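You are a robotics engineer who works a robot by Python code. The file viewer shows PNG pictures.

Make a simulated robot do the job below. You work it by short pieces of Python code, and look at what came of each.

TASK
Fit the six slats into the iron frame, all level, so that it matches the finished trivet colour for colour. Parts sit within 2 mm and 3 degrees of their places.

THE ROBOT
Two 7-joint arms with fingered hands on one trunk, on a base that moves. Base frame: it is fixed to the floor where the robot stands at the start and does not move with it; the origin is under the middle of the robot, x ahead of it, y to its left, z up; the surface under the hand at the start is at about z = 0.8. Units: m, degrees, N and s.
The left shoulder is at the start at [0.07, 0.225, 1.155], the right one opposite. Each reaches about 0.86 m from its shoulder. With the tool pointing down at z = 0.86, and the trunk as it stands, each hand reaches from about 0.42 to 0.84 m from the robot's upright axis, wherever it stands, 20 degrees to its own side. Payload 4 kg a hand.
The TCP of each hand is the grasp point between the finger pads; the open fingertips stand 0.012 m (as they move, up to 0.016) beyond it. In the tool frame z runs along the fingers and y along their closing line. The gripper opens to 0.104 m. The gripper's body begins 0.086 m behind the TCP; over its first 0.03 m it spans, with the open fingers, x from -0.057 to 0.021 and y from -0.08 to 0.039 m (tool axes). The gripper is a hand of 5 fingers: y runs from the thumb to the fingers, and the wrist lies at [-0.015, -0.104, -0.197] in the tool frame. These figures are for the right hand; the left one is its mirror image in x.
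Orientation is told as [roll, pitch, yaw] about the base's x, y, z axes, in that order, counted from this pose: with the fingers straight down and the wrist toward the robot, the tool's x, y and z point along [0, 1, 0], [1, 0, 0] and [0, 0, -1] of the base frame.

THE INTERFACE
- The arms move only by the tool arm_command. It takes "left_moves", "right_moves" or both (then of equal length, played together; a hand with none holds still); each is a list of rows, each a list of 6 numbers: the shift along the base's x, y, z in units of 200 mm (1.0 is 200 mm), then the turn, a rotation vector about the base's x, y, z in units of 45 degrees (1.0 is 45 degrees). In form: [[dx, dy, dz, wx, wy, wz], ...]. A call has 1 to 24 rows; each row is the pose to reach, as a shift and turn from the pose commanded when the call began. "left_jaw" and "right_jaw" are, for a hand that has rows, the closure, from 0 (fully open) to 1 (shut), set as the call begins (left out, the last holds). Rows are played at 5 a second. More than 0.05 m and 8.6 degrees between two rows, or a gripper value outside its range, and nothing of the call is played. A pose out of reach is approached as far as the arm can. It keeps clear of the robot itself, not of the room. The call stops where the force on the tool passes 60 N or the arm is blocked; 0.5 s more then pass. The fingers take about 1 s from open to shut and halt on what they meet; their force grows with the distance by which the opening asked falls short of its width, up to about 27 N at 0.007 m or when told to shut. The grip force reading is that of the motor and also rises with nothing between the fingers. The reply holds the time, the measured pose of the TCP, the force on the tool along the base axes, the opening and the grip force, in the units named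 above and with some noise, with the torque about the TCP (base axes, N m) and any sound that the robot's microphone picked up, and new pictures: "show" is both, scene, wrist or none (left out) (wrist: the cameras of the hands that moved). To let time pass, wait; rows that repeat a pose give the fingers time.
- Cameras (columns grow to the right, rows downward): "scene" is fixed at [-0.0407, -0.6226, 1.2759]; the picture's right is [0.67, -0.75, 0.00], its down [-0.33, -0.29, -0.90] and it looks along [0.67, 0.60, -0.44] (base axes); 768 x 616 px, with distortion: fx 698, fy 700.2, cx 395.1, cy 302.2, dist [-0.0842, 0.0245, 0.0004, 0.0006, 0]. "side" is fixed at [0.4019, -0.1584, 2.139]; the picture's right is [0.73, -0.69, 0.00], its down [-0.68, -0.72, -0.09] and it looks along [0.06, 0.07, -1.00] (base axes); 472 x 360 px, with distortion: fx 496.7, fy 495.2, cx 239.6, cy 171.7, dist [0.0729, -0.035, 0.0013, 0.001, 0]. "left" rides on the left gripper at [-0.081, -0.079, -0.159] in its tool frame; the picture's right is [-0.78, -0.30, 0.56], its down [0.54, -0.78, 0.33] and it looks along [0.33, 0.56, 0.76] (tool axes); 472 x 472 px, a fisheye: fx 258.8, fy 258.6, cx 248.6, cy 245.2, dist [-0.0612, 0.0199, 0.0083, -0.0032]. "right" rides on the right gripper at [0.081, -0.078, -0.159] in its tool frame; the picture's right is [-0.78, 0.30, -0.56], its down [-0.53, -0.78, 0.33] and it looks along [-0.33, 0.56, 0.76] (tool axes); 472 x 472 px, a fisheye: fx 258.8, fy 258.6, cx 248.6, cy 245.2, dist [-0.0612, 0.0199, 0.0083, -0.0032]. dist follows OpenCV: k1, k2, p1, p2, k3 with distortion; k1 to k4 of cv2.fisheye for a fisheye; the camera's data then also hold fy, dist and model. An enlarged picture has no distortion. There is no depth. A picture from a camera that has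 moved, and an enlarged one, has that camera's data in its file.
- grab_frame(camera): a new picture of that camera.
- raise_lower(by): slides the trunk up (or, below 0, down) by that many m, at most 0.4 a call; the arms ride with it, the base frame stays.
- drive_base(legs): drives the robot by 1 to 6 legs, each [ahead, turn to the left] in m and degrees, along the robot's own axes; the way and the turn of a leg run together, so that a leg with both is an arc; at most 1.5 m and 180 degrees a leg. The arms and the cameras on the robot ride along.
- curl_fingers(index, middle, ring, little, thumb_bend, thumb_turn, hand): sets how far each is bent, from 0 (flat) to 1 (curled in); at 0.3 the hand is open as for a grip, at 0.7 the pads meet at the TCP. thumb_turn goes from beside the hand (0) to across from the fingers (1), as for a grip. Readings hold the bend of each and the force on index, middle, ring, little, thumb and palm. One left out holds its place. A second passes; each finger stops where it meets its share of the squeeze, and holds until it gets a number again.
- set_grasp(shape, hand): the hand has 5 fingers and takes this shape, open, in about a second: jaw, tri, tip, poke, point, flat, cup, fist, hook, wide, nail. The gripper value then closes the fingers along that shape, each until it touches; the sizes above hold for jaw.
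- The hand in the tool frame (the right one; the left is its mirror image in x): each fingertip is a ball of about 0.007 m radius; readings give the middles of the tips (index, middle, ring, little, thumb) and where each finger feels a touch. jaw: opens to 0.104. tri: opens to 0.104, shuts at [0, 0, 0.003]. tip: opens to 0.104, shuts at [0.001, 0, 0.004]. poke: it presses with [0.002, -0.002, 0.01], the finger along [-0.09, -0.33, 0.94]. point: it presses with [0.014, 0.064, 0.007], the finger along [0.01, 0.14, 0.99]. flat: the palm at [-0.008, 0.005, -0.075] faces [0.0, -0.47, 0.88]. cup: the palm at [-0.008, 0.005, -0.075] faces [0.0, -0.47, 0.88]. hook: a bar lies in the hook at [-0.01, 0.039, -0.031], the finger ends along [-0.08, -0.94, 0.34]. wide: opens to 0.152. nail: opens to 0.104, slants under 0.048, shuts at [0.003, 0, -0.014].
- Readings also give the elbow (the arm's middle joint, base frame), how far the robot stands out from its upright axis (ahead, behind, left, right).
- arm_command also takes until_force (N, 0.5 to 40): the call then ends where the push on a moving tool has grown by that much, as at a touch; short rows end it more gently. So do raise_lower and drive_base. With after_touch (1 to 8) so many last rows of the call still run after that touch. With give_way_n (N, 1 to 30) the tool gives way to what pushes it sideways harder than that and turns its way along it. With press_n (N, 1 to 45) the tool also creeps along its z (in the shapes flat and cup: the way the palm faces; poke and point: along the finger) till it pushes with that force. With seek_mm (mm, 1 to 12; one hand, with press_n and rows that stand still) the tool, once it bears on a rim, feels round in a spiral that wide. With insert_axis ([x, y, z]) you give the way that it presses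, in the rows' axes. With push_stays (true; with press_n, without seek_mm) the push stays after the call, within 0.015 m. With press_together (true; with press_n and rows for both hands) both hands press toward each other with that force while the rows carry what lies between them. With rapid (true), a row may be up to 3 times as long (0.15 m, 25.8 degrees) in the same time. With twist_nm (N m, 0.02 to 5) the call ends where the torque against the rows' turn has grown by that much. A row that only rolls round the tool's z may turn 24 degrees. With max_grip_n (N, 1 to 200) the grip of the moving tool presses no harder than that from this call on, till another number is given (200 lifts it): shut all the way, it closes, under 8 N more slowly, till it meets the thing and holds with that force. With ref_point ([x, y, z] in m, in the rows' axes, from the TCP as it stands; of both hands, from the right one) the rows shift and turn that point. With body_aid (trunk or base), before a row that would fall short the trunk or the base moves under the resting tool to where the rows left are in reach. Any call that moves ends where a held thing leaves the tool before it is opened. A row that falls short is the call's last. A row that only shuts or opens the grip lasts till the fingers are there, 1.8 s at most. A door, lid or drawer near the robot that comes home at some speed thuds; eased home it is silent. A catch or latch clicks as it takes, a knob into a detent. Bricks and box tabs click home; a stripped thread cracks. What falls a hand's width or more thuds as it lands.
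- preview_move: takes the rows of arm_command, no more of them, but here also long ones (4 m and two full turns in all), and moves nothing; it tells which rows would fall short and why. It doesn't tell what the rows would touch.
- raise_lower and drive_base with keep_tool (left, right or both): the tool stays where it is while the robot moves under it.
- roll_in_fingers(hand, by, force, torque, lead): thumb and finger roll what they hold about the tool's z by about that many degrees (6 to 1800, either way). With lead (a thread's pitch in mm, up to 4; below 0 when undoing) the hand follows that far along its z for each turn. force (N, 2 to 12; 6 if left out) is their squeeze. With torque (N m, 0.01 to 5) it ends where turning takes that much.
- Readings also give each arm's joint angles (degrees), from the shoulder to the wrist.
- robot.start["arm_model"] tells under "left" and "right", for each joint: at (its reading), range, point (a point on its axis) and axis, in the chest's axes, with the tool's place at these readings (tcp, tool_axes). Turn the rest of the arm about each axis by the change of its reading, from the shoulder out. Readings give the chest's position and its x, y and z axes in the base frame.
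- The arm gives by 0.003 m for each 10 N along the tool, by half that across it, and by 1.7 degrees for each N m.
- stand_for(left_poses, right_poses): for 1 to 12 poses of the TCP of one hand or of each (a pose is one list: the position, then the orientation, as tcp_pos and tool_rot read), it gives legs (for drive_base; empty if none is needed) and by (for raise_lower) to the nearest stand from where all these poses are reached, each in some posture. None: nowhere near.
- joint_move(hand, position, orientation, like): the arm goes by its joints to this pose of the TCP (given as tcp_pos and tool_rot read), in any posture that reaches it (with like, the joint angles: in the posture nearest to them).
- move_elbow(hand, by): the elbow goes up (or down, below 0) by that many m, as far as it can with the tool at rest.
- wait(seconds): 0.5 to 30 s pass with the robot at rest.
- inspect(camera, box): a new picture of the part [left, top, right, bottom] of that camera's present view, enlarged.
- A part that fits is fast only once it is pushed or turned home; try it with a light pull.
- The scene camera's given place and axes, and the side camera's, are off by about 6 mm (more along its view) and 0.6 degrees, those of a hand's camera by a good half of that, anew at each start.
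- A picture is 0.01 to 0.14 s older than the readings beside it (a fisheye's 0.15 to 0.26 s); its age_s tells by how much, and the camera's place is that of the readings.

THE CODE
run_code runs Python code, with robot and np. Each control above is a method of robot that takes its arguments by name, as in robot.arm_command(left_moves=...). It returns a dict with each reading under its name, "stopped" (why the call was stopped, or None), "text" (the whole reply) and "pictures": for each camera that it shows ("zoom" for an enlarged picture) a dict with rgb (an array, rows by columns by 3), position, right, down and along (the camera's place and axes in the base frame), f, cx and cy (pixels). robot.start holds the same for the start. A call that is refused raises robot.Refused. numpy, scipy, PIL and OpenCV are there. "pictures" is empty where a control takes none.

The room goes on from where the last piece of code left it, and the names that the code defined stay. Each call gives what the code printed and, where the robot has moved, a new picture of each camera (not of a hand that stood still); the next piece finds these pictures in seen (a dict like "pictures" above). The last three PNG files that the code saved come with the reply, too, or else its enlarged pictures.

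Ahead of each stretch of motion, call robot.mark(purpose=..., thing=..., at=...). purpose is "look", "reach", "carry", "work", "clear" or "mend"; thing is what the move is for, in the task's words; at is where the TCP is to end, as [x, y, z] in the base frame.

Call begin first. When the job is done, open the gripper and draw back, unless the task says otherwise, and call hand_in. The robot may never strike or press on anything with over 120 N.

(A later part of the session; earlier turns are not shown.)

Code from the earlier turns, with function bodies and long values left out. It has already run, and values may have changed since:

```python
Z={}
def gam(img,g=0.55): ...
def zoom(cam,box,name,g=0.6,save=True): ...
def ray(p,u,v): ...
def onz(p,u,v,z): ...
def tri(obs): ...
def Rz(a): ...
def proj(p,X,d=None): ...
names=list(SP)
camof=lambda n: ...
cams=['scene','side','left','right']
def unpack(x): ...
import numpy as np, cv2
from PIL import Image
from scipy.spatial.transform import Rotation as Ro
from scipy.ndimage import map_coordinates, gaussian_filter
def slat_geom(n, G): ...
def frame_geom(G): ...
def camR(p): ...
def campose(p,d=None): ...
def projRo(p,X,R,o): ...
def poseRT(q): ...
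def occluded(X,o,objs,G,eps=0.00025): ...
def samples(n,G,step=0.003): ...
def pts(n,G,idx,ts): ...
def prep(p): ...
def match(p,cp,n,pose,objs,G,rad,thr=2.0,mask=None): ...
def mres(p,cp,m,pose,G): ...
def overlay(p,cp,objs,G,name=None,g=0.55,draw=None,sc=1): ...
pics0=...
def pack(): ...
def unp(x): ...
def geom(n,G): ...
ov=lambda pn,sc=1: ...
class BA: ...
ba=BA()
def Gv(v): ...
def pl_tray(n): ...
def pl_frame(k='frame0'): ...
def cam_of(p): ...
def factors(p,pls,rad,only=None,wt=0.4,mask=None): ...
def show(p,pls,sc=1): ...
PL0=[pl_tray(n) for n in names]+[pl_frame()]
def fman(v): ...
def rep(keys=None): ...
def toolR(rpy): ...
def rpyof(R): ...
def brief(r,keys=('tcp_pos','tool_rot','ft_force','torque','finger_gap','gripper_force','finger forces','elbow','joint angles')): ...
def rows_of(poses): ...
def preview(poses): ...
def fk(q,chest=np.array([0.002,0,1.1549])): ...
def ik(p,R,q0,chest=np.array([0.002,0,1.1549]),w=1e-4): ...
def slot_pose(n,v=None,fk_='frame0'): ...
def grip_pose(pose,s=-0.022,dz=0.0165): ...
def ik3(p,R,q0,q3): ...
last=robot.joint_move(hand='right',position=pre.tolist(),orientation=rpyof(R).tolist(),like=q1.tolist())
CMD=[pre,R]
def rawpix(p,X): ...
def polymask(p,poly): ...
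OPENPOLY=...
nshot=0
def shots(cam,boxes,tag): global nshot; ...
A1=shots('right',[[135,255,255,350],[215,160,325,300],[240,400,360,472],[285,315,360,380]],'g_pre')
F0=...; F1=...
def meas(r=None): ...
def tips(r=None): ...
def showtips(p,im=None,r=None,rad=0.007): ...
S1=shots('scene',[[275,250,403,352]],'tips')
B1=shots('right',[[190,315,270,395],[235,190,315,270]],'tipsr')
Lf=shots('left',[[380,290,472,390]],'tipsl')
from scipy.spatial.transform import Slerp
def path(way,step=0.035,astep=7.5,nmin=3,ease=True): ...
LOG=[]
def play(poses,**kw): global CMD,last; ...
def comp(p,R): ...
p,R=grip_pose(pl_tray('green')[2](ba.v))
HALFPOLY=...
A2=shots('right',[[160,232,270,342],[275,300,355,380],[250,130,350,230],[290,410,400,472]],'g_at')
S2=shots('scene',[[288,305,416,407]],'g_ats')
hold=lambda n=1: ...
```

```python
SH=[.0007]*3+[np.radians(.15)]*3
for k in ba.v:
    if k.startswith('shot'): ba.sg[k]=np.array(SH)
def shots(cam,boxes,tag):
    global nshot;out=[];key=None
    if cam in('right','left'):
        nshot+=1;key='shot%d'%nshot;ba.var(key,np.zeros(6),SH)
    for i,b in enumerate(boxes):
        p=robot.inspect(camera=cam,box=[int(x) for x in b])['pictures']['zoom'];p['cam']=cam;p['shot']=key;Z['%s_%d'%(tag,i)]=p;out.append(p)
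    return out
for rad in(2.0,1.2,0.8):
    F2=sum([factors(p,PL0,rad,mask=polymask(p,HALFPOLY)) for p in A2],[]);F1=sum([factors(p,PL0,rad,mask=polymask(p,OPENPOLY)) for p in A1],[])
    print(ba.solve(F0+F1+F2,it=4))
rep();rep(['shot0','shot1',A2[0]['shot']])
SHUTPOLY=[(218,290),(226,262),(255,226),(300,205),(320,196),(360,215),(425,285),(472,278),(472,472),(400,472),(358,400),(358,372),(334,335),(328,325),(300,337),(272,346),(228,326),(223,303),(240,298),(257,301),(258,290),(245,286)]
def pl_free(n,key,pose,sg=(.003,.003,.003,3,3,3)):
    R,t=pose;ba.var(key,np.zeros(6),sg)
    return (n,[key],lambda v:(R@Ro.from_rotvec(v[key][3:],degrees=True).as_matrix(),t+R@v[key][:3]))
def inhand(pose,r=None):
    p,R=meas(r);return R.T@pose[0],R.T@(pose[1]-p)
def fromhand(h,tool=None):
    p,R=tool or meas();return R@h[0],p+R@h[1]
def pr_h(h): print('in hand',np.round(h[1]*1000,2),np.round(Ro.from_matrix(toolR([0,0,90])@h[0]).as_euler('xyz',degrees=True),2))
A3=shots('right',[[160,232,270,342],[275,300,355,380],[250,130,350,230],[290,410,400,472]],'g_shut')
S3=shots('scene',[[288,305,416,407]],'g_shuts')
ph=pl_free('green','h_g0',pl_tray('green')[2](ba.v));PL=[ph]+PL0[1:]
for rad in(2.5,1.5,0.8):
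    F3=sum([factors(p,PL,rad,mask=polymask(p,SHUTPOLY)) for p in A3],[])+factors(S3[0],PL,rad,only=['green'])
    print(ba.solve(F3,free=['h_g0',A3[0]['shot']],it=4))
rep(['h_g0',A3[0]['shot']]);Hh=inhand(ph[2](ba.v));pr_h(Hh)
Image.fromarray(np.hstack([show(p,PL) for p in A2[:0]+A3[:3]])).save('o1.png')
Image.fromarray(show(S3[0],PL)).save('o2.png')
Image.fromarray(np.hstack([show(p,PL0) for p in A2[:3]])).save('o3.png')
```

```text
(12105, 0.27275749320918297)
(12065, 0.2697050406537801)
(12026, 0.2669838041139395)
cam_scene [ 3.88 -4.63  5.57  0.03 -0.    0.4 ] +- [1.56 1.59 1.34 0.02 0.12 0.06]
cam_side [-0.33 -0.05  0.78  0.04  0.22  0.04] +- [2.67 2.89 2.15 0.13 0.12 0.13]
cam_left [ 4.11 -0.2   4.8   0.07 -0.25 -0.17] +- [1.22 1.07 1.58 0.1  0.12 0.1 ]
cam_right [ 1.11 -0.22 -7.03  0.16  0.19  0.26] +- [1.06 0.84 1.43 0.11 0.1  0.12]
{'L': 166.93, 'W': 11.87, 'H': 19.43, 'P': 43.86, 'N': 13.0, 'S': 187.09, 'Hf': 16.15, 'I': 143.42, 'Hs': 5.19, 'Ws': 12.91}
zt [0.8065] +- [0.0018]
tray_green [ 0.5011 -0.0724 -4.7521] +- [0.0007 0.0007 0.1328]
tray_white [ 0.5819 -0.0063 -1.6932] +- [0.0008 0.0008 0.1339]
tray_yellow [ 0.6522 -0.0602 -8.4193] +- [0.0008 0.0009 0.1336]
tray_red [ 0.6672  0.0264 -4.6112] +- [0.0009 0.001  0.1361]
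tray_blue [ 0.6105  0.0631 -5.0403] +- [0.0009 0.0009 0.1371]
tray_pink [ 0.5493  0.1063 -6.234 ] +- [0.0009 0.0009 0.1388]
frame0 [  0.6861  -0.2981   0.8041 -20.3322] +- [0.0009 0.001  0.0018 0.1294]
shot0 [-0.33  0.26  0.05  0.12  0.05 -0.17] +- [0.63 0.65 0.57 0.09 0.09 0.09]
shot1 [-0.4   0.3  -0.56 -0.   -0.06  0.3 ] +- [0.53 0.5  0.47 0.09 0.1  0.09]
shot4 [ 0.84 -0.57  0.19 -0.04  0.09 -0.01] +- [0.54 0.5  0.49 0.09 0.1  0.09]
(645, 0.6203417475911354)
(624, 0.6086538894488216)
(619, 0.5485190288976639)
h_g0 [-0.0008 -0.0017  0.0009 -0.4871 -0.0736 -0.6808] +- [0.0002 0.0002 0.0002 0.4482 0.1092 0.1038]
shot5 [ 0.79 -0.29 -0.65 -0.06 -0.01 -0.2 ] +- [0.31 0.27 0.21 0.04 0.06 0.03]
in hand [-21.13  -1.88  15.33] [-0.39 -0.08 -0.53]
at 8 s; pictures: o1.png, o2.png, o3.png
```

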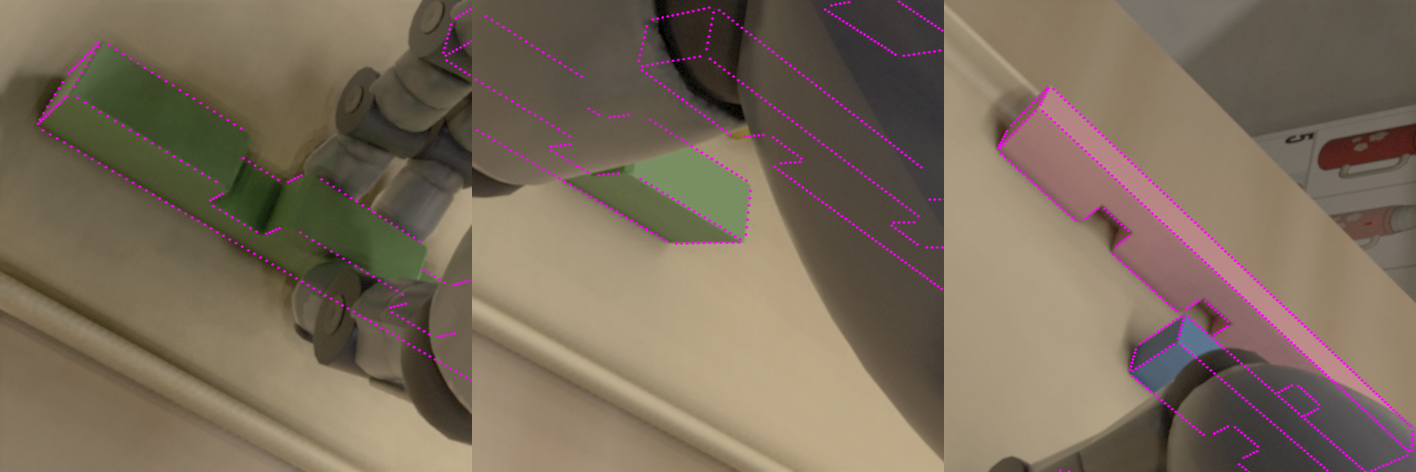

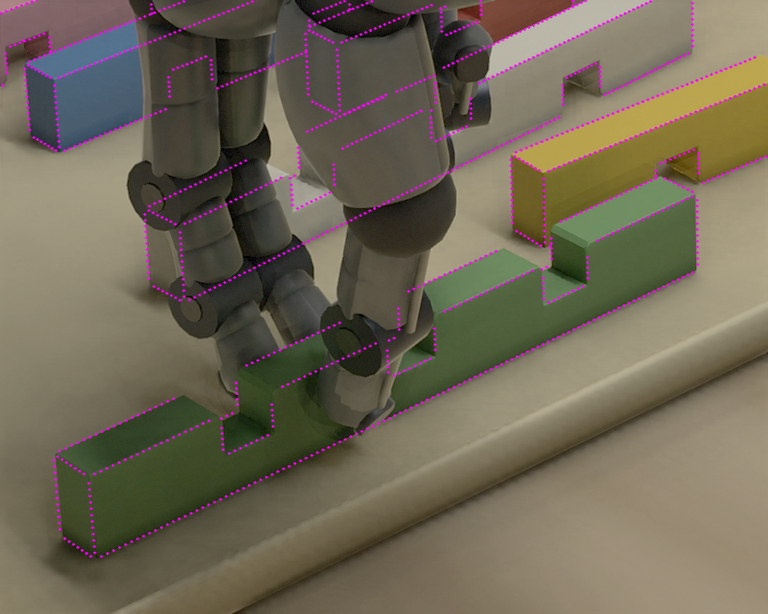

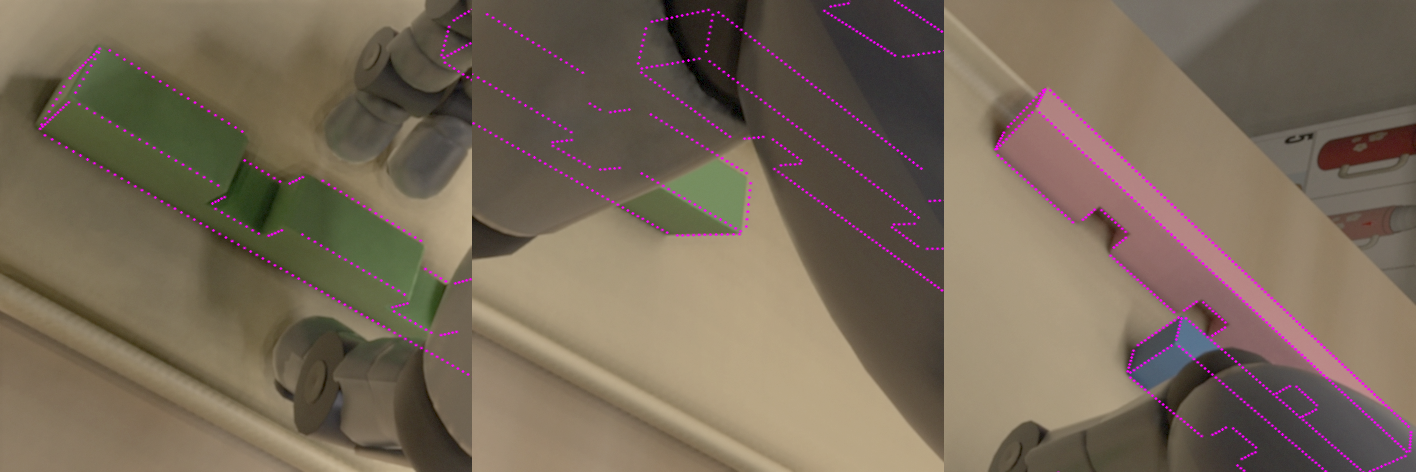

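```python
def tool_for(pose,h,up=0.):
    R=pose[0]@h[0].T;return pose[1]+[0,0,up]-R@h[1],R
def level(pR):
    return pR[0],toolR([0,0,rpyof(pR[1])[2]])
tp,tR=level(tool_for(slot_pose('green'),Hh,0.022));print(tp,rpyof(tR))
robot.mark(purpose='carry',thing='green slat',at=tool_for(slot_pose('green'),Hh)[0].tolist())
p0,Rc=CMD
def carry_way(tp,tR,zc=0.872):
    p0,Rc=CMD;sl=Slerp([0,1],Ro.from_matrix([Rc,tR]));f=lambda t:sl(t).as_matrix();a=lambda t,z:np.r_[(p0+(tp-p0)*t)[:2],z]
    return [(a(0,zc-0.016),Rc),(a(.12,zc),f(.1)),(a(.85,zc),f(.88)),(a(1,tp[2]),tR)]
W=path(carry_way(tp,tR),step=0.028,astep=7.8);print(len(W))
for p,R in W: print(p,rpyof(R).round(1))
preview(W)
```

```text
[ 0.6949 -0.2789  0.8467] [  0.       0.     -19.7995]
17
[ 0.4795 -0.0699  0.8378] [ 0.   0.  85.3]
[ 0.4875 -0.0776  0.8604] [ 0.   0.  82.1]
[ 0.5044 -0.094   0.8701] [ 0.   0.  74.9]
[ 0.5191 -0.1083  0.872 ] [ 0.   0.  67.6]
[ 0.5332 -0.122   0.872 ] [ 0.   0.  60.3]
[ 0.5473 -0.1356  0.872 ] [ 0.   0.  52.9]
[ 0.5613 -0.1493  0.872 ] [ 0.   0.  45.6]
[ 0.5754 -0.1629  0.872 ] [ 0.   0.  38.3]
[ 0.5895 -0.1766  0.872 ] [ 0.   0.  30.9]
[ 0.6035 -0.1902  0.872 ] [ 0.   0.  23.6]
[ 0.6176 -0.2039  0.872 ] [ 0.   0.  16.3]
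[ 0.6317 -0.2175  0.872 ] [0.  0.  8.9]
[ 0.6458 -0.2312  0.872 ] [0.  0.  1.6]
[ 0.6602 -0.2452  0.8709] [ 0.   0.  -5.7]
[ 0.6768 -0.2613  0.8609] [  0.    0.  -12.7]
[ 0.6892 -0.2733  0.8512] [  0.    0.  -17.6]
[ 0.6949 -0.2789  0.8467] [  0.    0.  -19.8]
every row is in reach
right fingertips at the last pose, as now bent (base frame): [[0.708, -0.274, 0.843], [0.703, -0.29, 0.843], [0.68, -0.3, 0.902], [0.675, -0.31, 0.909], [0.684, -0.275, 0.844]]
at 8 s; pictures: scene, side
```

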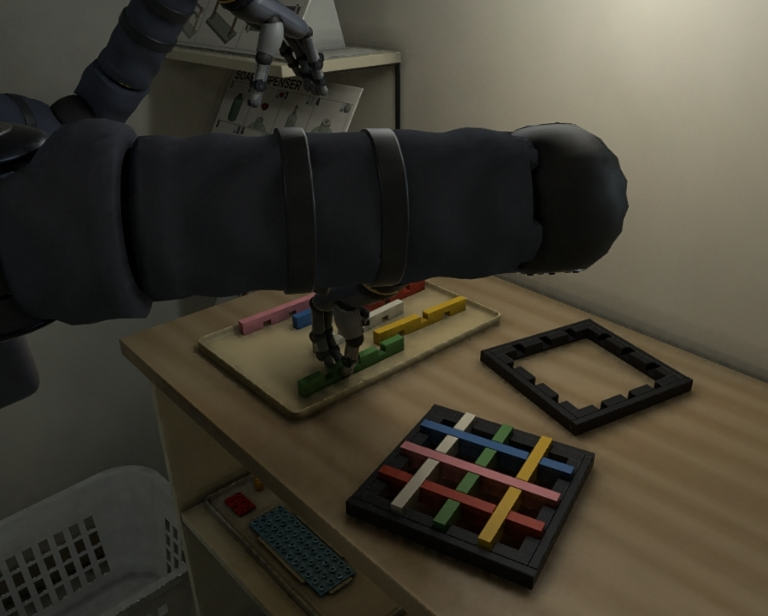

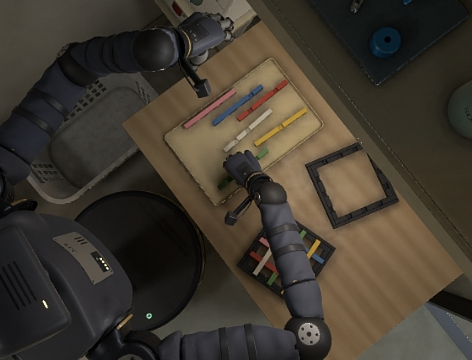

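```python
play(W);print(last['right_fingertips'],last['right_touch'])
```

```text
t 12.1 stopped None {'tcp_pos': [0.695, -0.2803, 0.845], 'tool_rot': [-0.2, 0.0, -19.4], 'ft_force': [0.2, -1.0, -0.5], 'torque': [0.05, 0.02, 0.02], 'finger_gap': 0.0087, 'gripper_force': 11.6, 'finger forces': [4.8, 5.6, 0.1, 0.0, 10.5, 0.1], 'elbow': [0.349, -0.4035, 1.1665], 'joint angles': [94.1, 36.2, -118.3, 74.4, 61.0, -50.2, 76.4]}
[[0.0081, 0.0108, 0.0033], [-0.0089, 0.0101, 0.0041], [-0.0253, -0.0047, -0.0645], [-0.0365, -0.0055, -0.0711], [0.0007, -0.0119, 0.0028]] [[0.0078, 0.0062, 0.0032], [-0.0095, 0.0051, 0.004], None, None, [0.0004, -0.0061, 0.0033]]
at 12 s; pictures: scene, right, side
```

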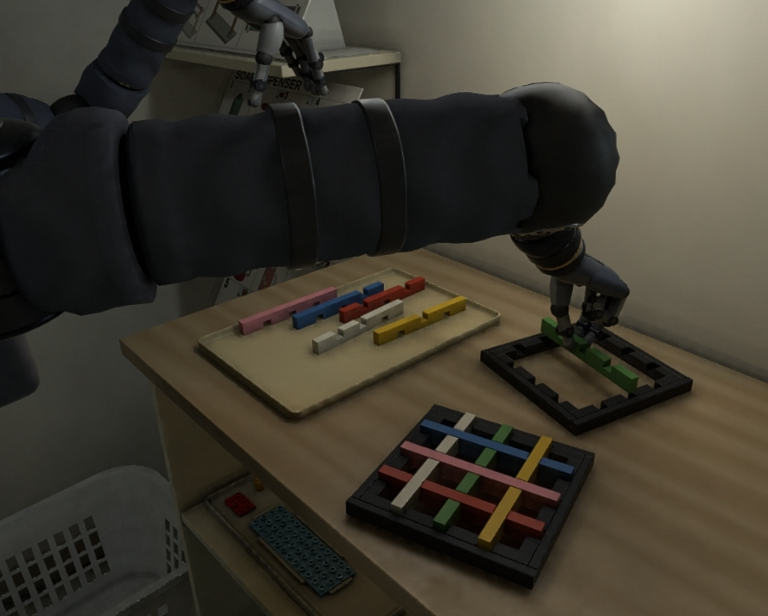

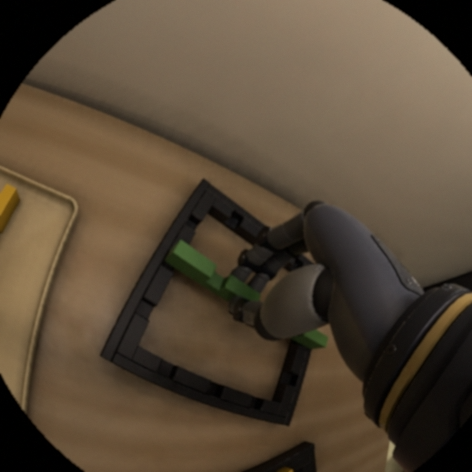

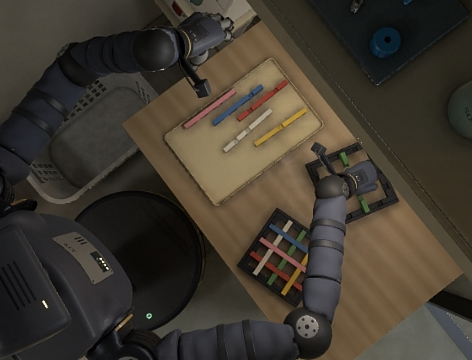

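```python
def capsmask(p,r=None):
    """true where the right arm or hand hides a point from a fixed camera"""
    r=r or last;tp,tR=meas(r);T=lambda x:tp+tR@np.array(x);ft=np.array(r['right_fingertips']);el=np.array(r['right_elbow']);wr=T([-.015,-.104,-.197])
    C=[(el,wr,.06),(np.array([.07,-.225,1.155]),el,.075),(wr,T([-.015,-.04,-.125]),.048),(T([-.015,-.04,-.125]),T([-.02,.01,-.085]),.045),(wr,T([.081,-.078,-.165]),.018),(T([.081,-.078,-.165]),T([.09,-.09,-.185]),.028),
       (T(ft[4]),T(ft[4]+[0,-.010,-.022]),.0095),(T(ft[4]+[0,-.010,-.022]),T([0,-.036,-.065]),.013),(T([0,-.036,-.065]),T([0,-.04,-.1]),.02)]
    for i in(0,1): C+=[(T(ft[i]),T(ft[i]+[0,.013,-.016]),.0085),(T(ft[i]+[0,.013,-.016]),T(ft[i]+[0,.025,-.04]),.01),(T(ft[i]+[0,.025,-.04]),T([ft[i][0],.025,-.085]),.012)]
    for i in(2,3): C+=[(T(ft[i]),T(ft[i]+[0,.035,.012]),.016)]
    o=cam_of(p)[1](ba.v)[1]
    def m(X,u):
        d=o-X;d/=np.linalg.norm(d,axis=1)[:,None];out=np.zeros(len(X),bool)
        for a,b,rad in C:
            for t in np.linspace(0,1,max(2,int(np.linalg.norm(b-a)/rad*3))):
                c=a+(b-a)*t-X;s=(c*d).sum(1);out|=(s>-0.002)&((c*c).sum(1)-s*s<rad*rad)
        if p['cam']=='side':
            q=rawpix(p,X);out|=(q[:,0]-356)*0.72-(q[:,1]-142)*0.69>-2
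        return out
    return m
def boxes_at(cam,p_any,pts,size):
    w,h={'scene':(768,616),'side':(472,360)}.get(cam,(472,472));out=[]
    for u,v in rawpix(p_any,pts):
        sx=size;sy=size*h/w;x0=np.clip(u-sx/2,0,w-sx);y0=np.clip(v-sy/2,0,h-sy);out.append([x0,y0,x0+sx,y0+sy])
    return out
def hover_shots(tag,pose):
    R,t=pose;ends=np.array([[-.055,0,.005],[.055,0,.005]])@R.T+t
    out=shots('right',[[145,215,245,315],[265,300,355,390],[95,290,205,400],[165,165,275,275],[200,340,310,450]],tag+'r')
    out+=shots('scene',boxes_at('scene',Z['f1'],ends,128),tag+'s')
    out+=shots('side',boxes_at('side',Z['s_f2'],ends,79),tag+'t')
    return out
def maskof(p,poly=None): return polymask(p,poly or SHUTPOLY) if p['cam']=='right' else capsmask(p)
tray_left=lambda done:[pl_tray(n) for n in names if n not in done]
def offs(pose,slot):
    R,t=pose;Rs,ts=slot;e=[Rs.T@(t+R@np.array([s*.0835,0,0])-ts)-[s*.0835,0,0] for s in(-1,0,1)]
    print('offset in slot axes (mm): near end',np.round(e[0]*1000,2),'middle',np.round(e[1]*1000,2),'far end',np.round(e[2]*1000,2),'rpy',Ro.from_matrix(Rs.T@R).as_euler('xyz',degrees=True).round(2))
PH=hover_shots('g_h',fromhand(Hh))
ph=pl_free('green','h_g1',fromhand(Hh));PL=[ph,pl_frame()];MK=[maskof(p) for p in PH]
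for rad in(3,2,1.2,0.8):
    F4=sum([factors(p,PL,rad,mask=m) for p,m in zip(PH,MK)],[])
    print(ba.solve(F4,free=['h_g1',PH[0]['shot']],it=4,c=2 if rad>1.5 else 1))
rep(['h_g1',PH[0]['shot']]);offs(ph[2](ba.v),slot_pose('green'))
for rad in(1.0,0.7):
    F4=sum([factors(p,PL,rad,mask=m) for p,m in zip(PH,MK)],[])
    print(ba.solve(F0+F1+F2+F3+F4,it=4))
rep();rep([k for k in ba.v if k.startswith('shot')]);offs(ph[2](ba.v),slot_pose('green'));pr_h(inhand(ph[2](ba.v)))
def sheets(PH,PL):
    ims={c:[show(p,PL) for p in PH if p['cam']==c] for c in cams}
    Image.fromarray(np.hstack(ims['right'][:3])).save('o1.png');Image.fromarray(np.hstack(ims['scene'][:2])).save('o2.png')
    if ims['side']: Image.fromarray(np.hstack(ims['side'])).save('o3.png')
sheets(PH,PL)
```

```text
(973, 1.1079140371034701)
(1039, 0.9486114907126426)
(1018, 0.7148699487718808)
(964, 0.5025211627391555)
h_g1 [-0.0002 -0.0021  0.0002 -0.9983  1.5099 -0.6296] +- [0.0001 0.0001 0.0001 0.33   0.1216 0.1074]
shot6 [ 0.54  1.01 -2.42 -0.07 -0.09 -0.52] +- [0.36 0.28 0.11 0.07 0.08 0.04]
offset in slot axes (mm): near end [ 1.23 -1.19 22.39] middle [ 1.21 -1.56 20.6 ] far end [ 1.19 -1.93 18.82] rpy [-1.39  1.22 -0.25]
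(14276, 0.29035799399508117)
(14247, 0.2886118214496264)
cam_scene [ 3.94 -4.04  4.4   0.04  0.05  0.41] +- [1.34 1.22 1.13 0.02 0.1  0.05]
cam_side [-0.85  1.34 -0.17  0.1   0.28  0.09] +- [2.51 2.78 1.94 0.12 0.11 0.11]
cam_left [ 4.33 -0.81  4.97  0.11 -0.25 -0.15] +- [1.08 0.92 1.29 0.09 0.11 0.09]
cam_right [ 1.67  0.32 -7.35  0.11  0.17  0.16] +- [0.83 0.63 1.08 0.09 0.08 0.1 ]
{'L': 167.18, 'W': 11.89, 'H': 19.46, 'P': 43.93, 'N': 13.01, 'S': 187.53, 'Hf': 16.16, 'I': 143.62, 'Hs': 5.22, 'Ws': 12.93}
zt [0.8058] +- [0.0014]
tray_green [ 0.5017 -0.073  -4.8018] +- [0.0005 0.0005 0.1169]
tray_white [ 0.5827 -0.0068 -1.7397] +- [0.0006 0.0006 0.118 ]
tray_yellow [ 0.6531 -0.0609 -8.4626] +- [0.0006 0.0006 0.1178]
tray_red [ 0.6682  0.0259 -4.6526] +- [0.0007 0.0007 0.1208]
tray_blue [ 0.6114  0.0626 -5.08  ] +- [0.0007 0.0007 0.1213]
tray_pink [ 0.5501  0.1059 -6.2747] +- [0.0008 0.0007 0.1222]
frame0 [  0.687   -0.2992   0.8034 -20.3881] +- [0.0006 0.0006 0.0014 0.1135]
h_g0 [-0.0002 -0.0022  0.0001 -0.406  -0.1049 -0.7627] +- [0.0006 0.0005 0.0014 0.4476 0.1138 0.1528]
h_g1 [ 0.0005 -0.001  -0.0005 -0.986   1.5742 -0.6267] +- [0.0007 0.0006 0.0014 0.3428 0.1281 0.1544]
shot1 [-0.75  0.49 -0.21  0.   -0.06  0.44] +- [0.47 0.43 0.39 0.07 0.09 0.07]
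shot0 [-0.38 -0.16  0.7   0.15  0.11 -0.04] +- [0.53 0.54 0.49 0.08 0.08 0.07]
shot2 [0. 0. 0. 0. 0. 0.] +- [0. 0. 0. 0. 0. 0.]
shot3 [0. 0. 0. 0. 0. 0.] +- [0. 0. 0. 0. 0. 0.]
shot4 [ 0.56 -0.4   0.5  -0.05  0.07  0.12] +- [0.49 0.43 0.41 0.08 0.09 0.07]
shot5 [ 0.35 -0.11 -0.2  -0.05 -0.01 -0.05] +- [0.46 0.45 0.4  0.08 0.09 0.07]
shot6 [ 0.39  0.21 -1.13  0.   -0.03 -0.39] +- [0.55 0.57 0.47 0.09 0.1  0.07]
offset in slot axes (mm): near end [ 1.17 -1.35 22.54] middle [ 1.14 -1.64 20.66] far end [ 1.12 -1.92 18.78] rpy [-1.38  1.29 -0.2 ]
in hand [-21.59  -2.93  15.83] [-1.38  1.49 -1.18]
at 12 s; pictures: o1.png, o2.png, o3.png
```

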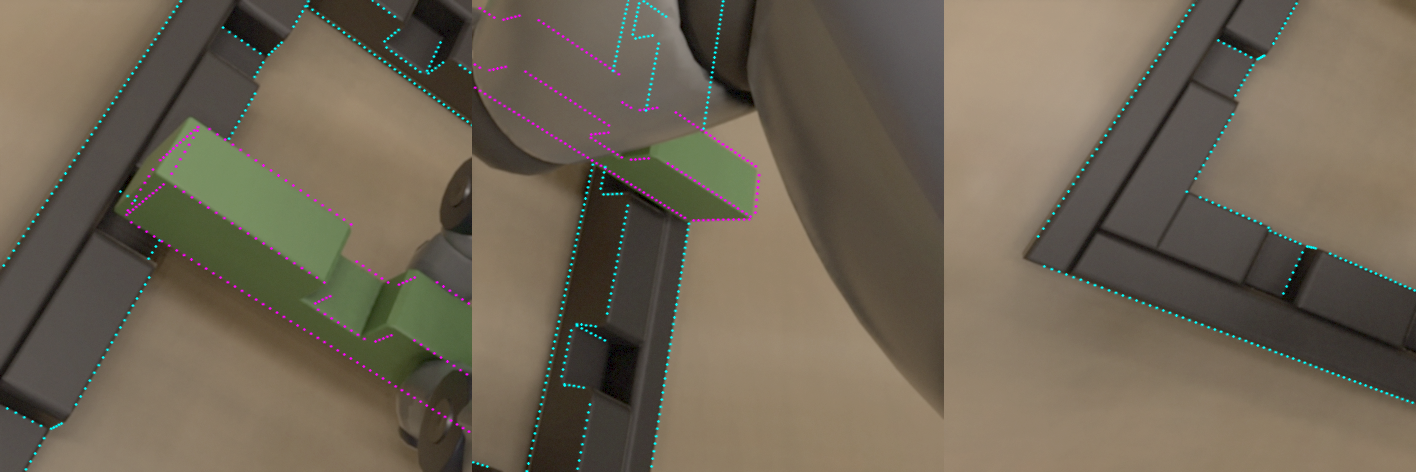

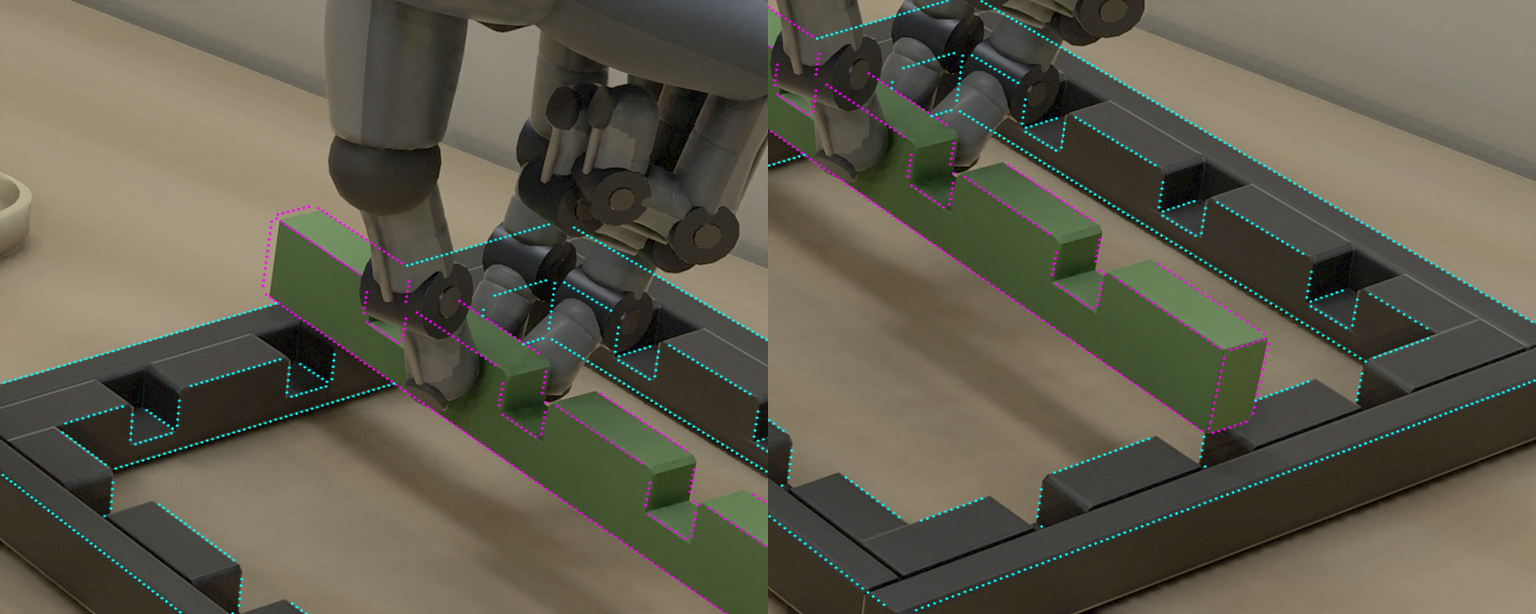

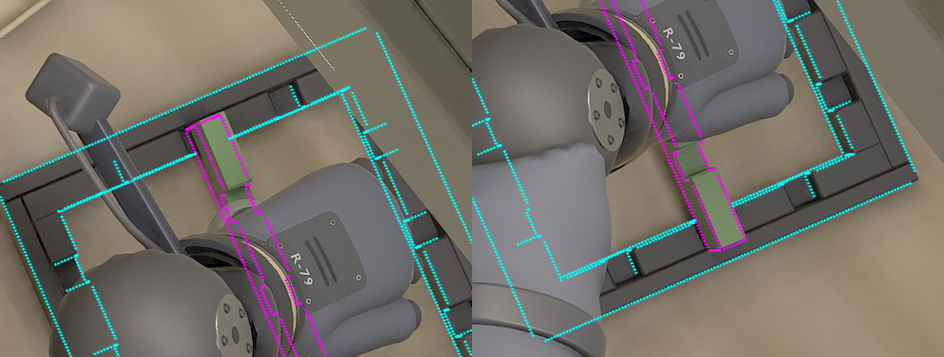

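```python
src2=r'''
def hits(Xd,o,n,pose,G):
    R,t=pose;_,B=geom(n,G);x=(o-t)@R;d=(Xd-o)@R;d=np.where(abs(d)<1e-9,1e-9,d);h=np.zeros(len(Xd),bool)
    for lo,hi in B:
        t1=(lo-x)/d;t2=(hi-x)/d;h|=np.minimum(t1,t2).max(1)<=np.maximum(t1,t2).min(1)
    return h
def feat(c):
    c=np.maximum(c,1.);s=c.sum(-1,keepdims=True);return np.concatenate([c/s/0.016,np.log(s)/0.45],-1)
def match(p,cp,n,pose,objs,G,rad,thr=2.0,mask=None):
    R,o=cp;idx,ts=samples(n,G,0.002 if n!='frame' else 0.003);x,dx=pts(n,G,idx,ts)
    X=x@pose[0].T+pose[1];dX=dx@pose[0].T;dX/=np.linalg.norm(dX,axis=1)[:,None]
    u=projRo(p,X,R,o);tg=projRo(p,X+dX*0.001,R,o)-u;ln=np.linalg.norm(tg,axis=1);tg/=ln[:,None]
    nr=np.stack([-tg[:,1],tg[:,0]],1);h,w=p['rgb'].shape[:2]
    dep=(X-o)@R[:,2];ppm=p['f']/dep*0.001
    ok=(dep>0.03)&(u[:,0]>8)&(u[:,0]<w-8)&(u[:,1]>8)&(u[:,1]<h-8)&(ln>0.3*ppm)
    if not ok.any(): return None
    ok&=~occluded(X,o,objs,G)
    if mask is not None: ok&=~mask(X,u)
    if ok.sum()<5: return None
    idx,ts,u,nr,tg,ppm,X,dep,dx=[a[ok] for a in(idx,ts,u,nr,tg,ppm,X,dep,dx)]
    n3=nr[:,:1]*R[:,0]+nr[:,1:]*R[:,1]
    hp=hits(X+n3*0.0004,o,n,pose,G);hm=hits(X-n3*0.0004,o,n,pose,G);sil=hp!=hm
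    nr=np.where((hp&~hm)[:,None],-nr,nr)     # outward on silhouettes
    if rad>1.6:
        k=sil
        if k.sum()<5: return None
        idx,ts,u,nr,tg,ppm,sil,dx=[a[k] for a in(idx,ts,u,nr,tg,ppm,sil,dx)]
    pm=np.median(ppm);r=max(2.0,rad*pm);s=np.arange(-r-4,r+4.01,0.25);I=prep(p)
    smp=lambda Q:np.stack([map_coordinates(I[...,k],[Q[...,1],Q[...,0]],order=1,mode='nearest') for k in range(3)],-1)
    prof=0
    for a in(-1.5,-.5,.5,1.5): prof=prof+smp(u[:,None,:]+nr[:,None,:]*s[None,:,None]+tg[:,None,:]*a*max(.6,0.3*pm))/4
    g=np.linalg.norm(prof[:,14:-10]-prof[:,10:-14],axis=2);sm=s[12:-12]
    g=gaussian_filter(g,(0,1.5));gw=g*np.exp(-0.5*(sm/(r*0.9))**2)
    if sil.sum()>=5:
        ref=np.median(feat(smp((u-nr*3.5*ppm[:,None])[sil])),0)
        like=1/(1+((feat(prof)-ref)**2).sum(-1)/2)**2
        pol=np.clip(like[:,:-24]-like[:,24:],0,1)
        gw=np.where(sil[:,None],np.minimum(g,10)*(pol+(0.0 if rad>1.6 else 0.1))*np.exp(-0.5*(sm/(r*1.2))**2)*(g/10)**.2,gw)
    pk=np.zeros_like(g,bool);pk[:,1:-1]=(g[:,1:-1]>=g[:,:-2])&(g[:,1:-1]>g[:,2:])
    gw=np.where(pk,gw,0);j=np.clip(gw.argmax(1),1,len(sm)-2);ii=np.arange(len(j))
    a,b,c=g[ii,j-1],g[ii,j],g[ii,j+1];off=sm[j]+0.25*0.5*(a-c)/np.minimum(a-2*b+c,-1e-6)
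    k=(b>thr)&(gw[ii,j]>0.15)
    if not k.any(): return None
    wt=np.clip(b/8,0.3,1)
    if n!='frame': wt=wt*np.where(abs(dx[:,0])>1e-6,0.7,1.4)
    return dict(n=n,idx=idx[k],ts=ts[k],uv=(u+nr*off[:,None])[k],nr=nr[k],w=wt[k])
'''
exec(src2)
old=PH
last=robot.wait(seconds=0.5);brief(last);print(last['right_fingertips'])
PH=hover_shots('g_h2',fromhand(Hh));print(old[0]['position'],PH[0]['position'])
for a,b in zip(old,PH):
    if a['rgb'].shape==b['rgb'].shape: print(a['cam'],cv2.phaseCorrelate(a['rgb'].mean(2),b['rgb'].mean(2))[0],round(a['cx']-b['cx'],1),round(a['cy']-b['cy'],1))
ph=pl_free('green','h_g2',fromhand(Hh));PL=[ph,pl_frame()];MK=[maskof(p) for p in PH]
for rad in(4,3,2,1.2,0.8):
    F5=sum([factors(p,PL,rad,mask=m) for p,m in zip(PH,MK)],[])
    print(ba.solve(F5,free=['h_g2',PH[0]['shot']],it=4,c=5 if rad>2.5 else 2 if rad>1.5 else 1))
rep(['h_g2',PH[0]['shot']]);offs(ph[2](ba.v),slot_pose('green'));pr_h(inhand(ph[2](ba.v)))
sheets(PH,PL)
```

```text
t 12.6 stopped None {'tcp_pos': [0.6945, -0.2798, 0.8447], 'tool_rot': [-0.2, -0.1, -20.1], 'ft_force': [0.4, -0.3, 0.0], 'torque': [-0.02, 0.02, 0.01], 'finger_gap': 0.0087, 'gripper_force': 11.9, 'finger forces': [4.9, 5.6, 0.0, 0.0, 10.6, 0.0], 'elbow': [0.3476, -0.4056, 1.1638], 'joint angles': [94.0, 36.1, -118.3, 74.5, 60.8, -50.6, 77.1]}
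[[0.0081, 0.0108, 0.0033], [-0.0089, 0.0101, 0.0041], [-0.0253, -0.0047, -0.0645], [-0.0365, -0.0055, -0.0711], [0.0007, -0.0119, 0.0028]]
[ 0.6492 -0.1756  1.0021] [ 0.6492 -0.1754  1.0014]
right (-0.04110035353829744, -0.02218926306872504) 0.0 0.0
right (0.08456647978724163, 0.07895346047538965) 0.0 0.0
right (-0.060659395513908976, -0.002331492633089738) 0.0 0.0
right (-0.019818960846748723, 0.08890720068714586) 0.0 0.0
right (0.12059307443891498, -0.026341385812230556) 0.0 0.0
scene (1.7686766596358439, -0.5923909495110706) -6.1 3.0
scene (8.073776951317939, -0.21259400309105558) -12.0 2.8
side (-3.5119083591399374, -0.21203814144996613) -10.4 -2.1
side (-2.3987867723873535, -0.7435470503855015) 0.0 0.0
(629, 0.6181743889702088)
(658, 0.39297171554027377)
(642, 0.360183062018619)
(1272, 0.40150915222748174)
(1271, 0.3882501948550051)
h_g2 [-0.0004  0.0009 -0.002  -1.2933  0.9961 -1.202 ] +- [0.0001 0.0001 0.0001 0.3215 0.0669 0.0526]
shot7 [ 0.34 -0.86  0.69  0.18  0.28 -0.1 ] +- [0.29 0.26 0.11 0.06 0.07 0.04]
offset in slot axes (mm): near end [ 0.04  1.57 19.85] middle [ 0.   -0.57 18.83] far end [-0.03 -2.7  17.81] rpy [-1.58  0.7  -1.46]
in hand [-20.78  -0.98  17.36] [-1.69  0.9  -1.75]
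at 13 s; pictures: scene, side, o1.png, o2.png, o3.png
```

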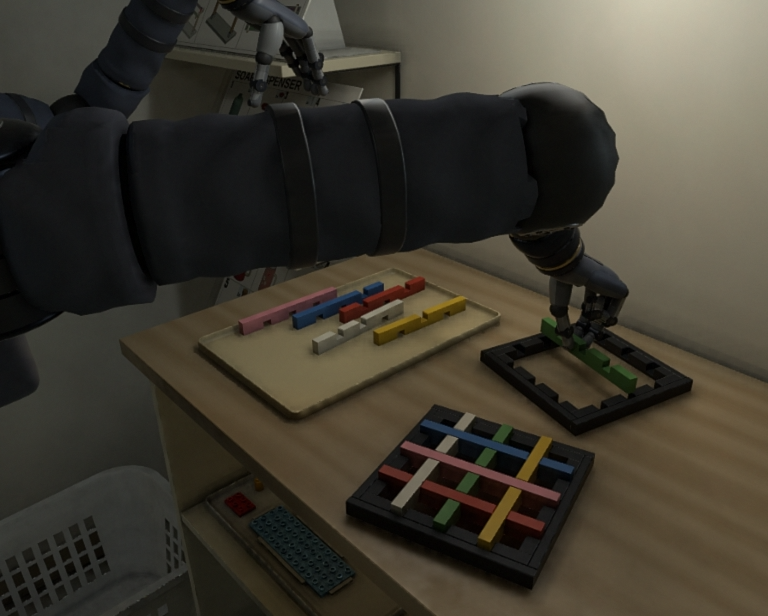

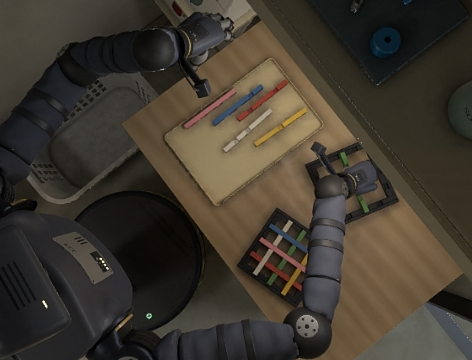

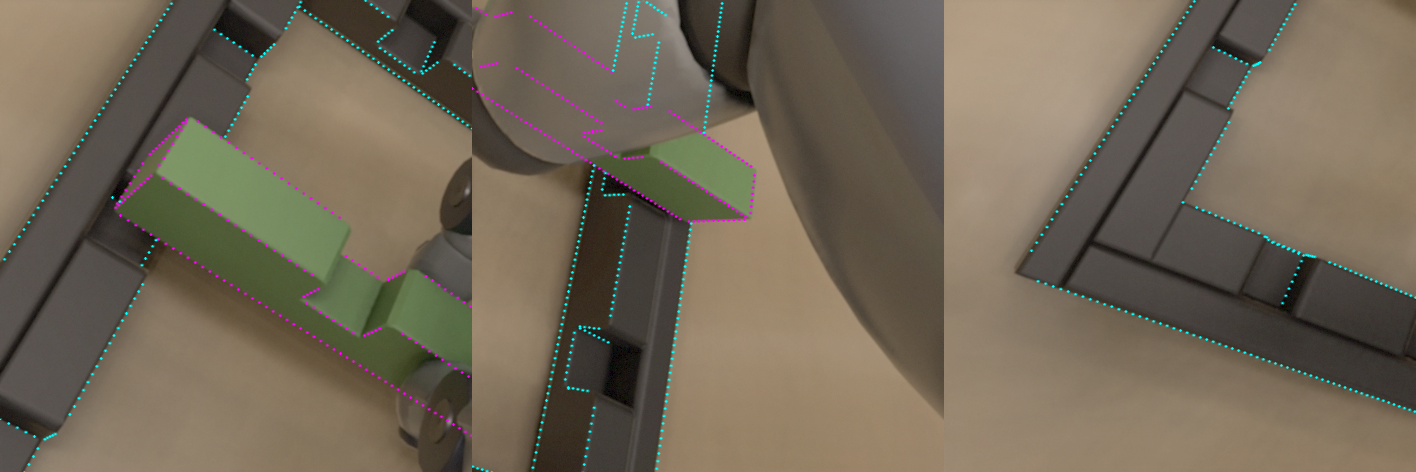

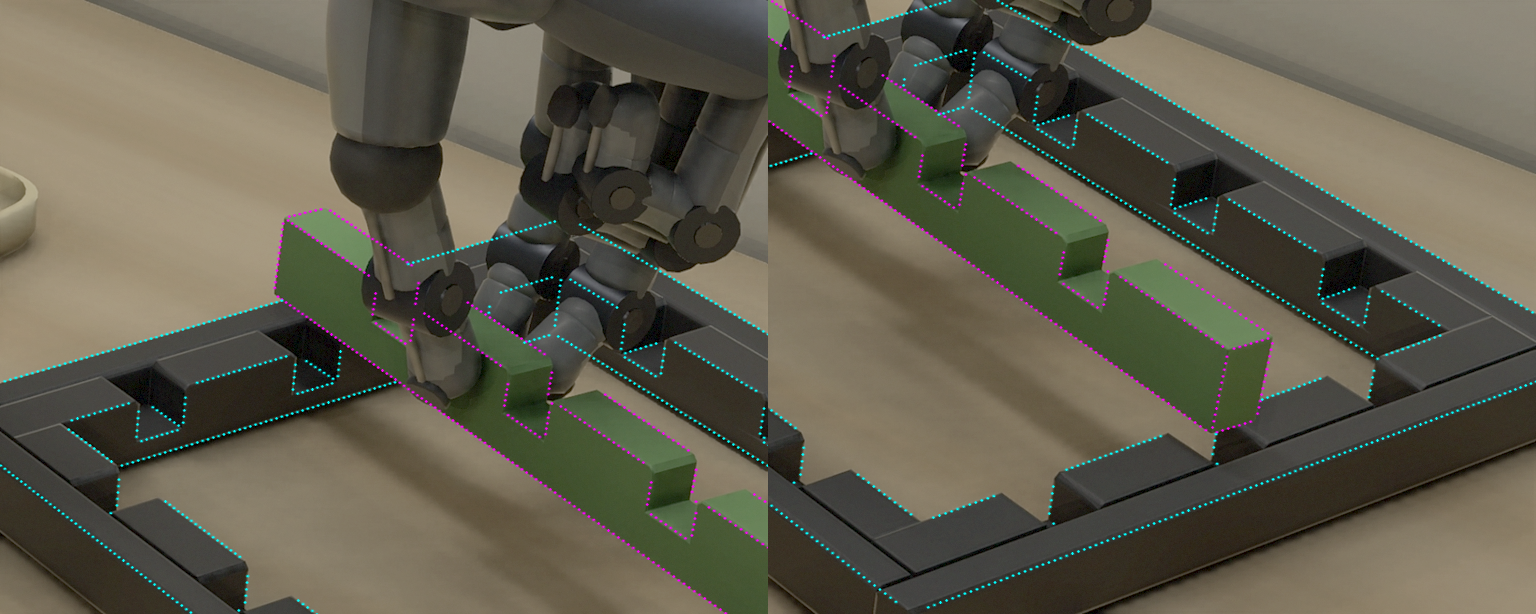

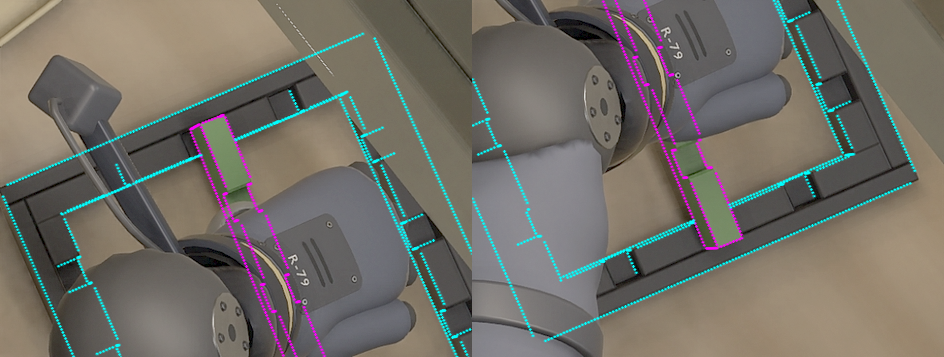

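```python
for k in('shot1','shot4'): ba.sg[k]=np.array([.002]*3+[np.radians(.5)]*3)
for rad in(1.2,0.8):
    F0=sum([factors(Z[pn],PL0,rad if camof(pn)!='scene' else rad*.6) for pn in pics0],[])
    F2=sum([factors(p,PL0,rad,mask=polymask(p,HALFPOLY)) for p in A2],[]);F1=sum([factors(p,PL0,rad,mask=polymask(p,OPENPOLY)) for p in A1],[])
    F5=sum([factors(p,PL,rad,mask=m) for p,m in zip(PH,MK)],[])
    print(ba.solve(F0+F1+F2+F5,it=4))
rep([k for k in ba.v if k in ba.sd]);offs(ph[2](ba.v),slot_pose('green'));Hh=inhand(ph[2](ba.v));pr_h(Hh)
FCAL=F0+F1+F2+F5
def corrected(pose,slot,up):
    """command that moves the slat from its seen pose to up metres above its slot"""
    dR=slot[0]@pose[0].T
    mp,mR=meas();newp=slot[1]+[0,0,up]+dR@(mp-pose[1])
    return CMD[0]+(newp-mp),dR@CMD[1]
tp,tR=corrected(ph[2](ba.v),slot_pose('green'),0.014);print(CMD[0],tp,rpyof(tR))
def settle(W,n=2): return W+[W[-1]]*n
play(settle(path([(tp,tR)],step=0.005,nmin=2,ease=False),2))
def measure(n,others,h=None,tag=None,rads=(3,2,1.2,0.8),frame='frame0',pics=True):
    global PH,PL,ph,Hh,MK,FL
    tag=tag or 'h%d'%(nshot+1);pose=fromhand(h or Hh);PH=hover_shots(tag,pose)
    ph=pl_free(n,tag,pose);PL=[ph,pl_frame(frame)]+others;MK=[maskof(p) for p in PH]
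    for rad in rads:
        FL=sum([factors(p,PL,rad,mask=m) for p,m in zip(PH,MK)],[])
        q=ba.solve(FL,free=[tag,PH[0]['shot']],it=4,c=5 if rad>2.5 else 2 if rad>1.5 else 1)
    print(q);rep([tag,PH[0]['shot']]);pose=ph[2](ba.v);offs(pose,slot_pose(n,fk_=frame));Hh=inhand(pose);pr_h(Hh)
    if pics: sheets(PH,PL)
    return pose
pose=measure('green',[])
```

```text
(18265, 0.29001153172377725)
(18206, 0.2836143824599528)
cam_scene [ 3.25 -4.76  5.12  0.03  0.04  0.43] +- [1.5  1.39 1.33 0.02 0.1  0.05]
cam_side [ 1.42 -0.1   0.28  0.04  0.14  0.09] +- [2.47 2.73 2.02 0.12 0.11 0.11]
cam_left [ 3.85 -0.44  4.65  0.08 -0.22 -0.12] +- [1.22 1.09 1.47 0.09 0.11 0.09]
cam_right [ 1.26 -0.28 -7.45  0.17  0.28  0.07] +- [1.07 0.91 1.31 0.11 0.1  0.12]
{'L': 166.94, 'W': 11.78, 'H': 19.51, 'P': 43.85, 'N': 12.96, 'S': 187.12, 'Hf': 16.11, 'I': 143.45, 'Hs': 5.15, 'Ws': 12.88}
zt [0.8067] +- [0.0016]
tray_green [ 0.5009 -0.0724 -4.8195] +- [0.0009 0.0008 0.1186]
tray_white [ 0.5819 -0.0063 -1.7755] +- [0.001  0.0009 0.1189]
tray_yellow [ 0.6521 -0.0603 -8.4695] +- [0.0009 0.0009 0.1188]
tray_red [ 0.6672  0.0263 -4.6611] +- [0.001  0.001  0.1209]
tray_blue [ 0.6105  0.063  -5.0822] +- [0.001  0.0009 0.1222]
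tray_pink [ 0.5493  0.1063 -6.3029] +- [0.0011 0.0009 0.1253]
frame0 [  0.6859  -0.2983   0.8043 -20.3878] +- [0.0009 0.0009 0.0016 0.1153]
shot1 [-0.34  0.25 -0.43 -0.02 -0.16  0.55] +- [1.05 1.1  0.84 0.11 0.13 0.1 ]
shot0 [-0.38  0.11  0.12  0.05 -0.03  0.04] +- [0.56 0.56 0.54 0.1  0.1  0.1 ]
shot4 [ 1.61 -1.25 -0.12 -0.2  -0.12  0.12] +- [1.06 1.1  0.87 0.11 0.13 0.1 ]
shot7 [ 0.35 -0.01 -0.39  0.05  0.19 -0.07] +- [0.57 0.58 0.55 0.1  0.11 0.1 ]
h_g2 [-0.0009 -0.0003 -0.0012 -1.2193  0.9855 -1.1955] +- [0.0009 0.0009 0.0015 0.3256 0.0683 0.1244]
offset in slot axes (mm): near end [ 0.01  1.65 19.74] middle [-0.02 -0.47 18.73] far end [-0.05 -2.59 17.72] rpy [-1.51  0.69 -1.46]
in hand [-20.27  -2.22  16.56] [-1.61  0.89 -1.75]
[ 0.6949 -0.2789  0.8467] [ 0.6946 -0.2785  0.8417] [ -0.7455  -1.4829 -18.3428]
t 13.5 stopped None {'tcp_pos': [0.6935, -0.2795, 0.8416], 'tool_rot': [-0.8, -1.4, -18.1], 'ft_force': [0.3, 0.8, -0.9], 'torque': [0.03, 0.0, -0.03], 'finger_gap': 0.0087, 'gripper_force': 11.9, 'finger forces': [4.9, 5.5, 0.0, 0.1, 10.5, 0.0], 'elbow': [0.3469, -0.4066, 1.1611], 'joint angles': [93.7, 36.3, -118.7, 75.5, 58.1, -49.6, 77.7]}
(1266, 0.38447079667471906)
h8 [-0.0009  0.0013 -0.0006 -0.0367 -0.0975 -0.2225] +- [0.0001 0.0001 0.0001 0.3193 0.0672 0.0528]
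shot8 [-0.01  0.3   0.77  0.06  0.1  -0.12] +- [0.3  0.25 0.11 0.06 0.07 0.04]
offset in slot axes (mm): near end [-0.63  0.42 15.26] middle [-0.63  0.89 15.21] far end [-0.63  1.36 15.16] rpy [-0.23  0.03  0.32]
in hand [-19.42  -0.88  17.17] [-1.65  0.79 -1.96]
at 14 s; pictures: scene, right, side, o1.png, o2.png, o3.png
```

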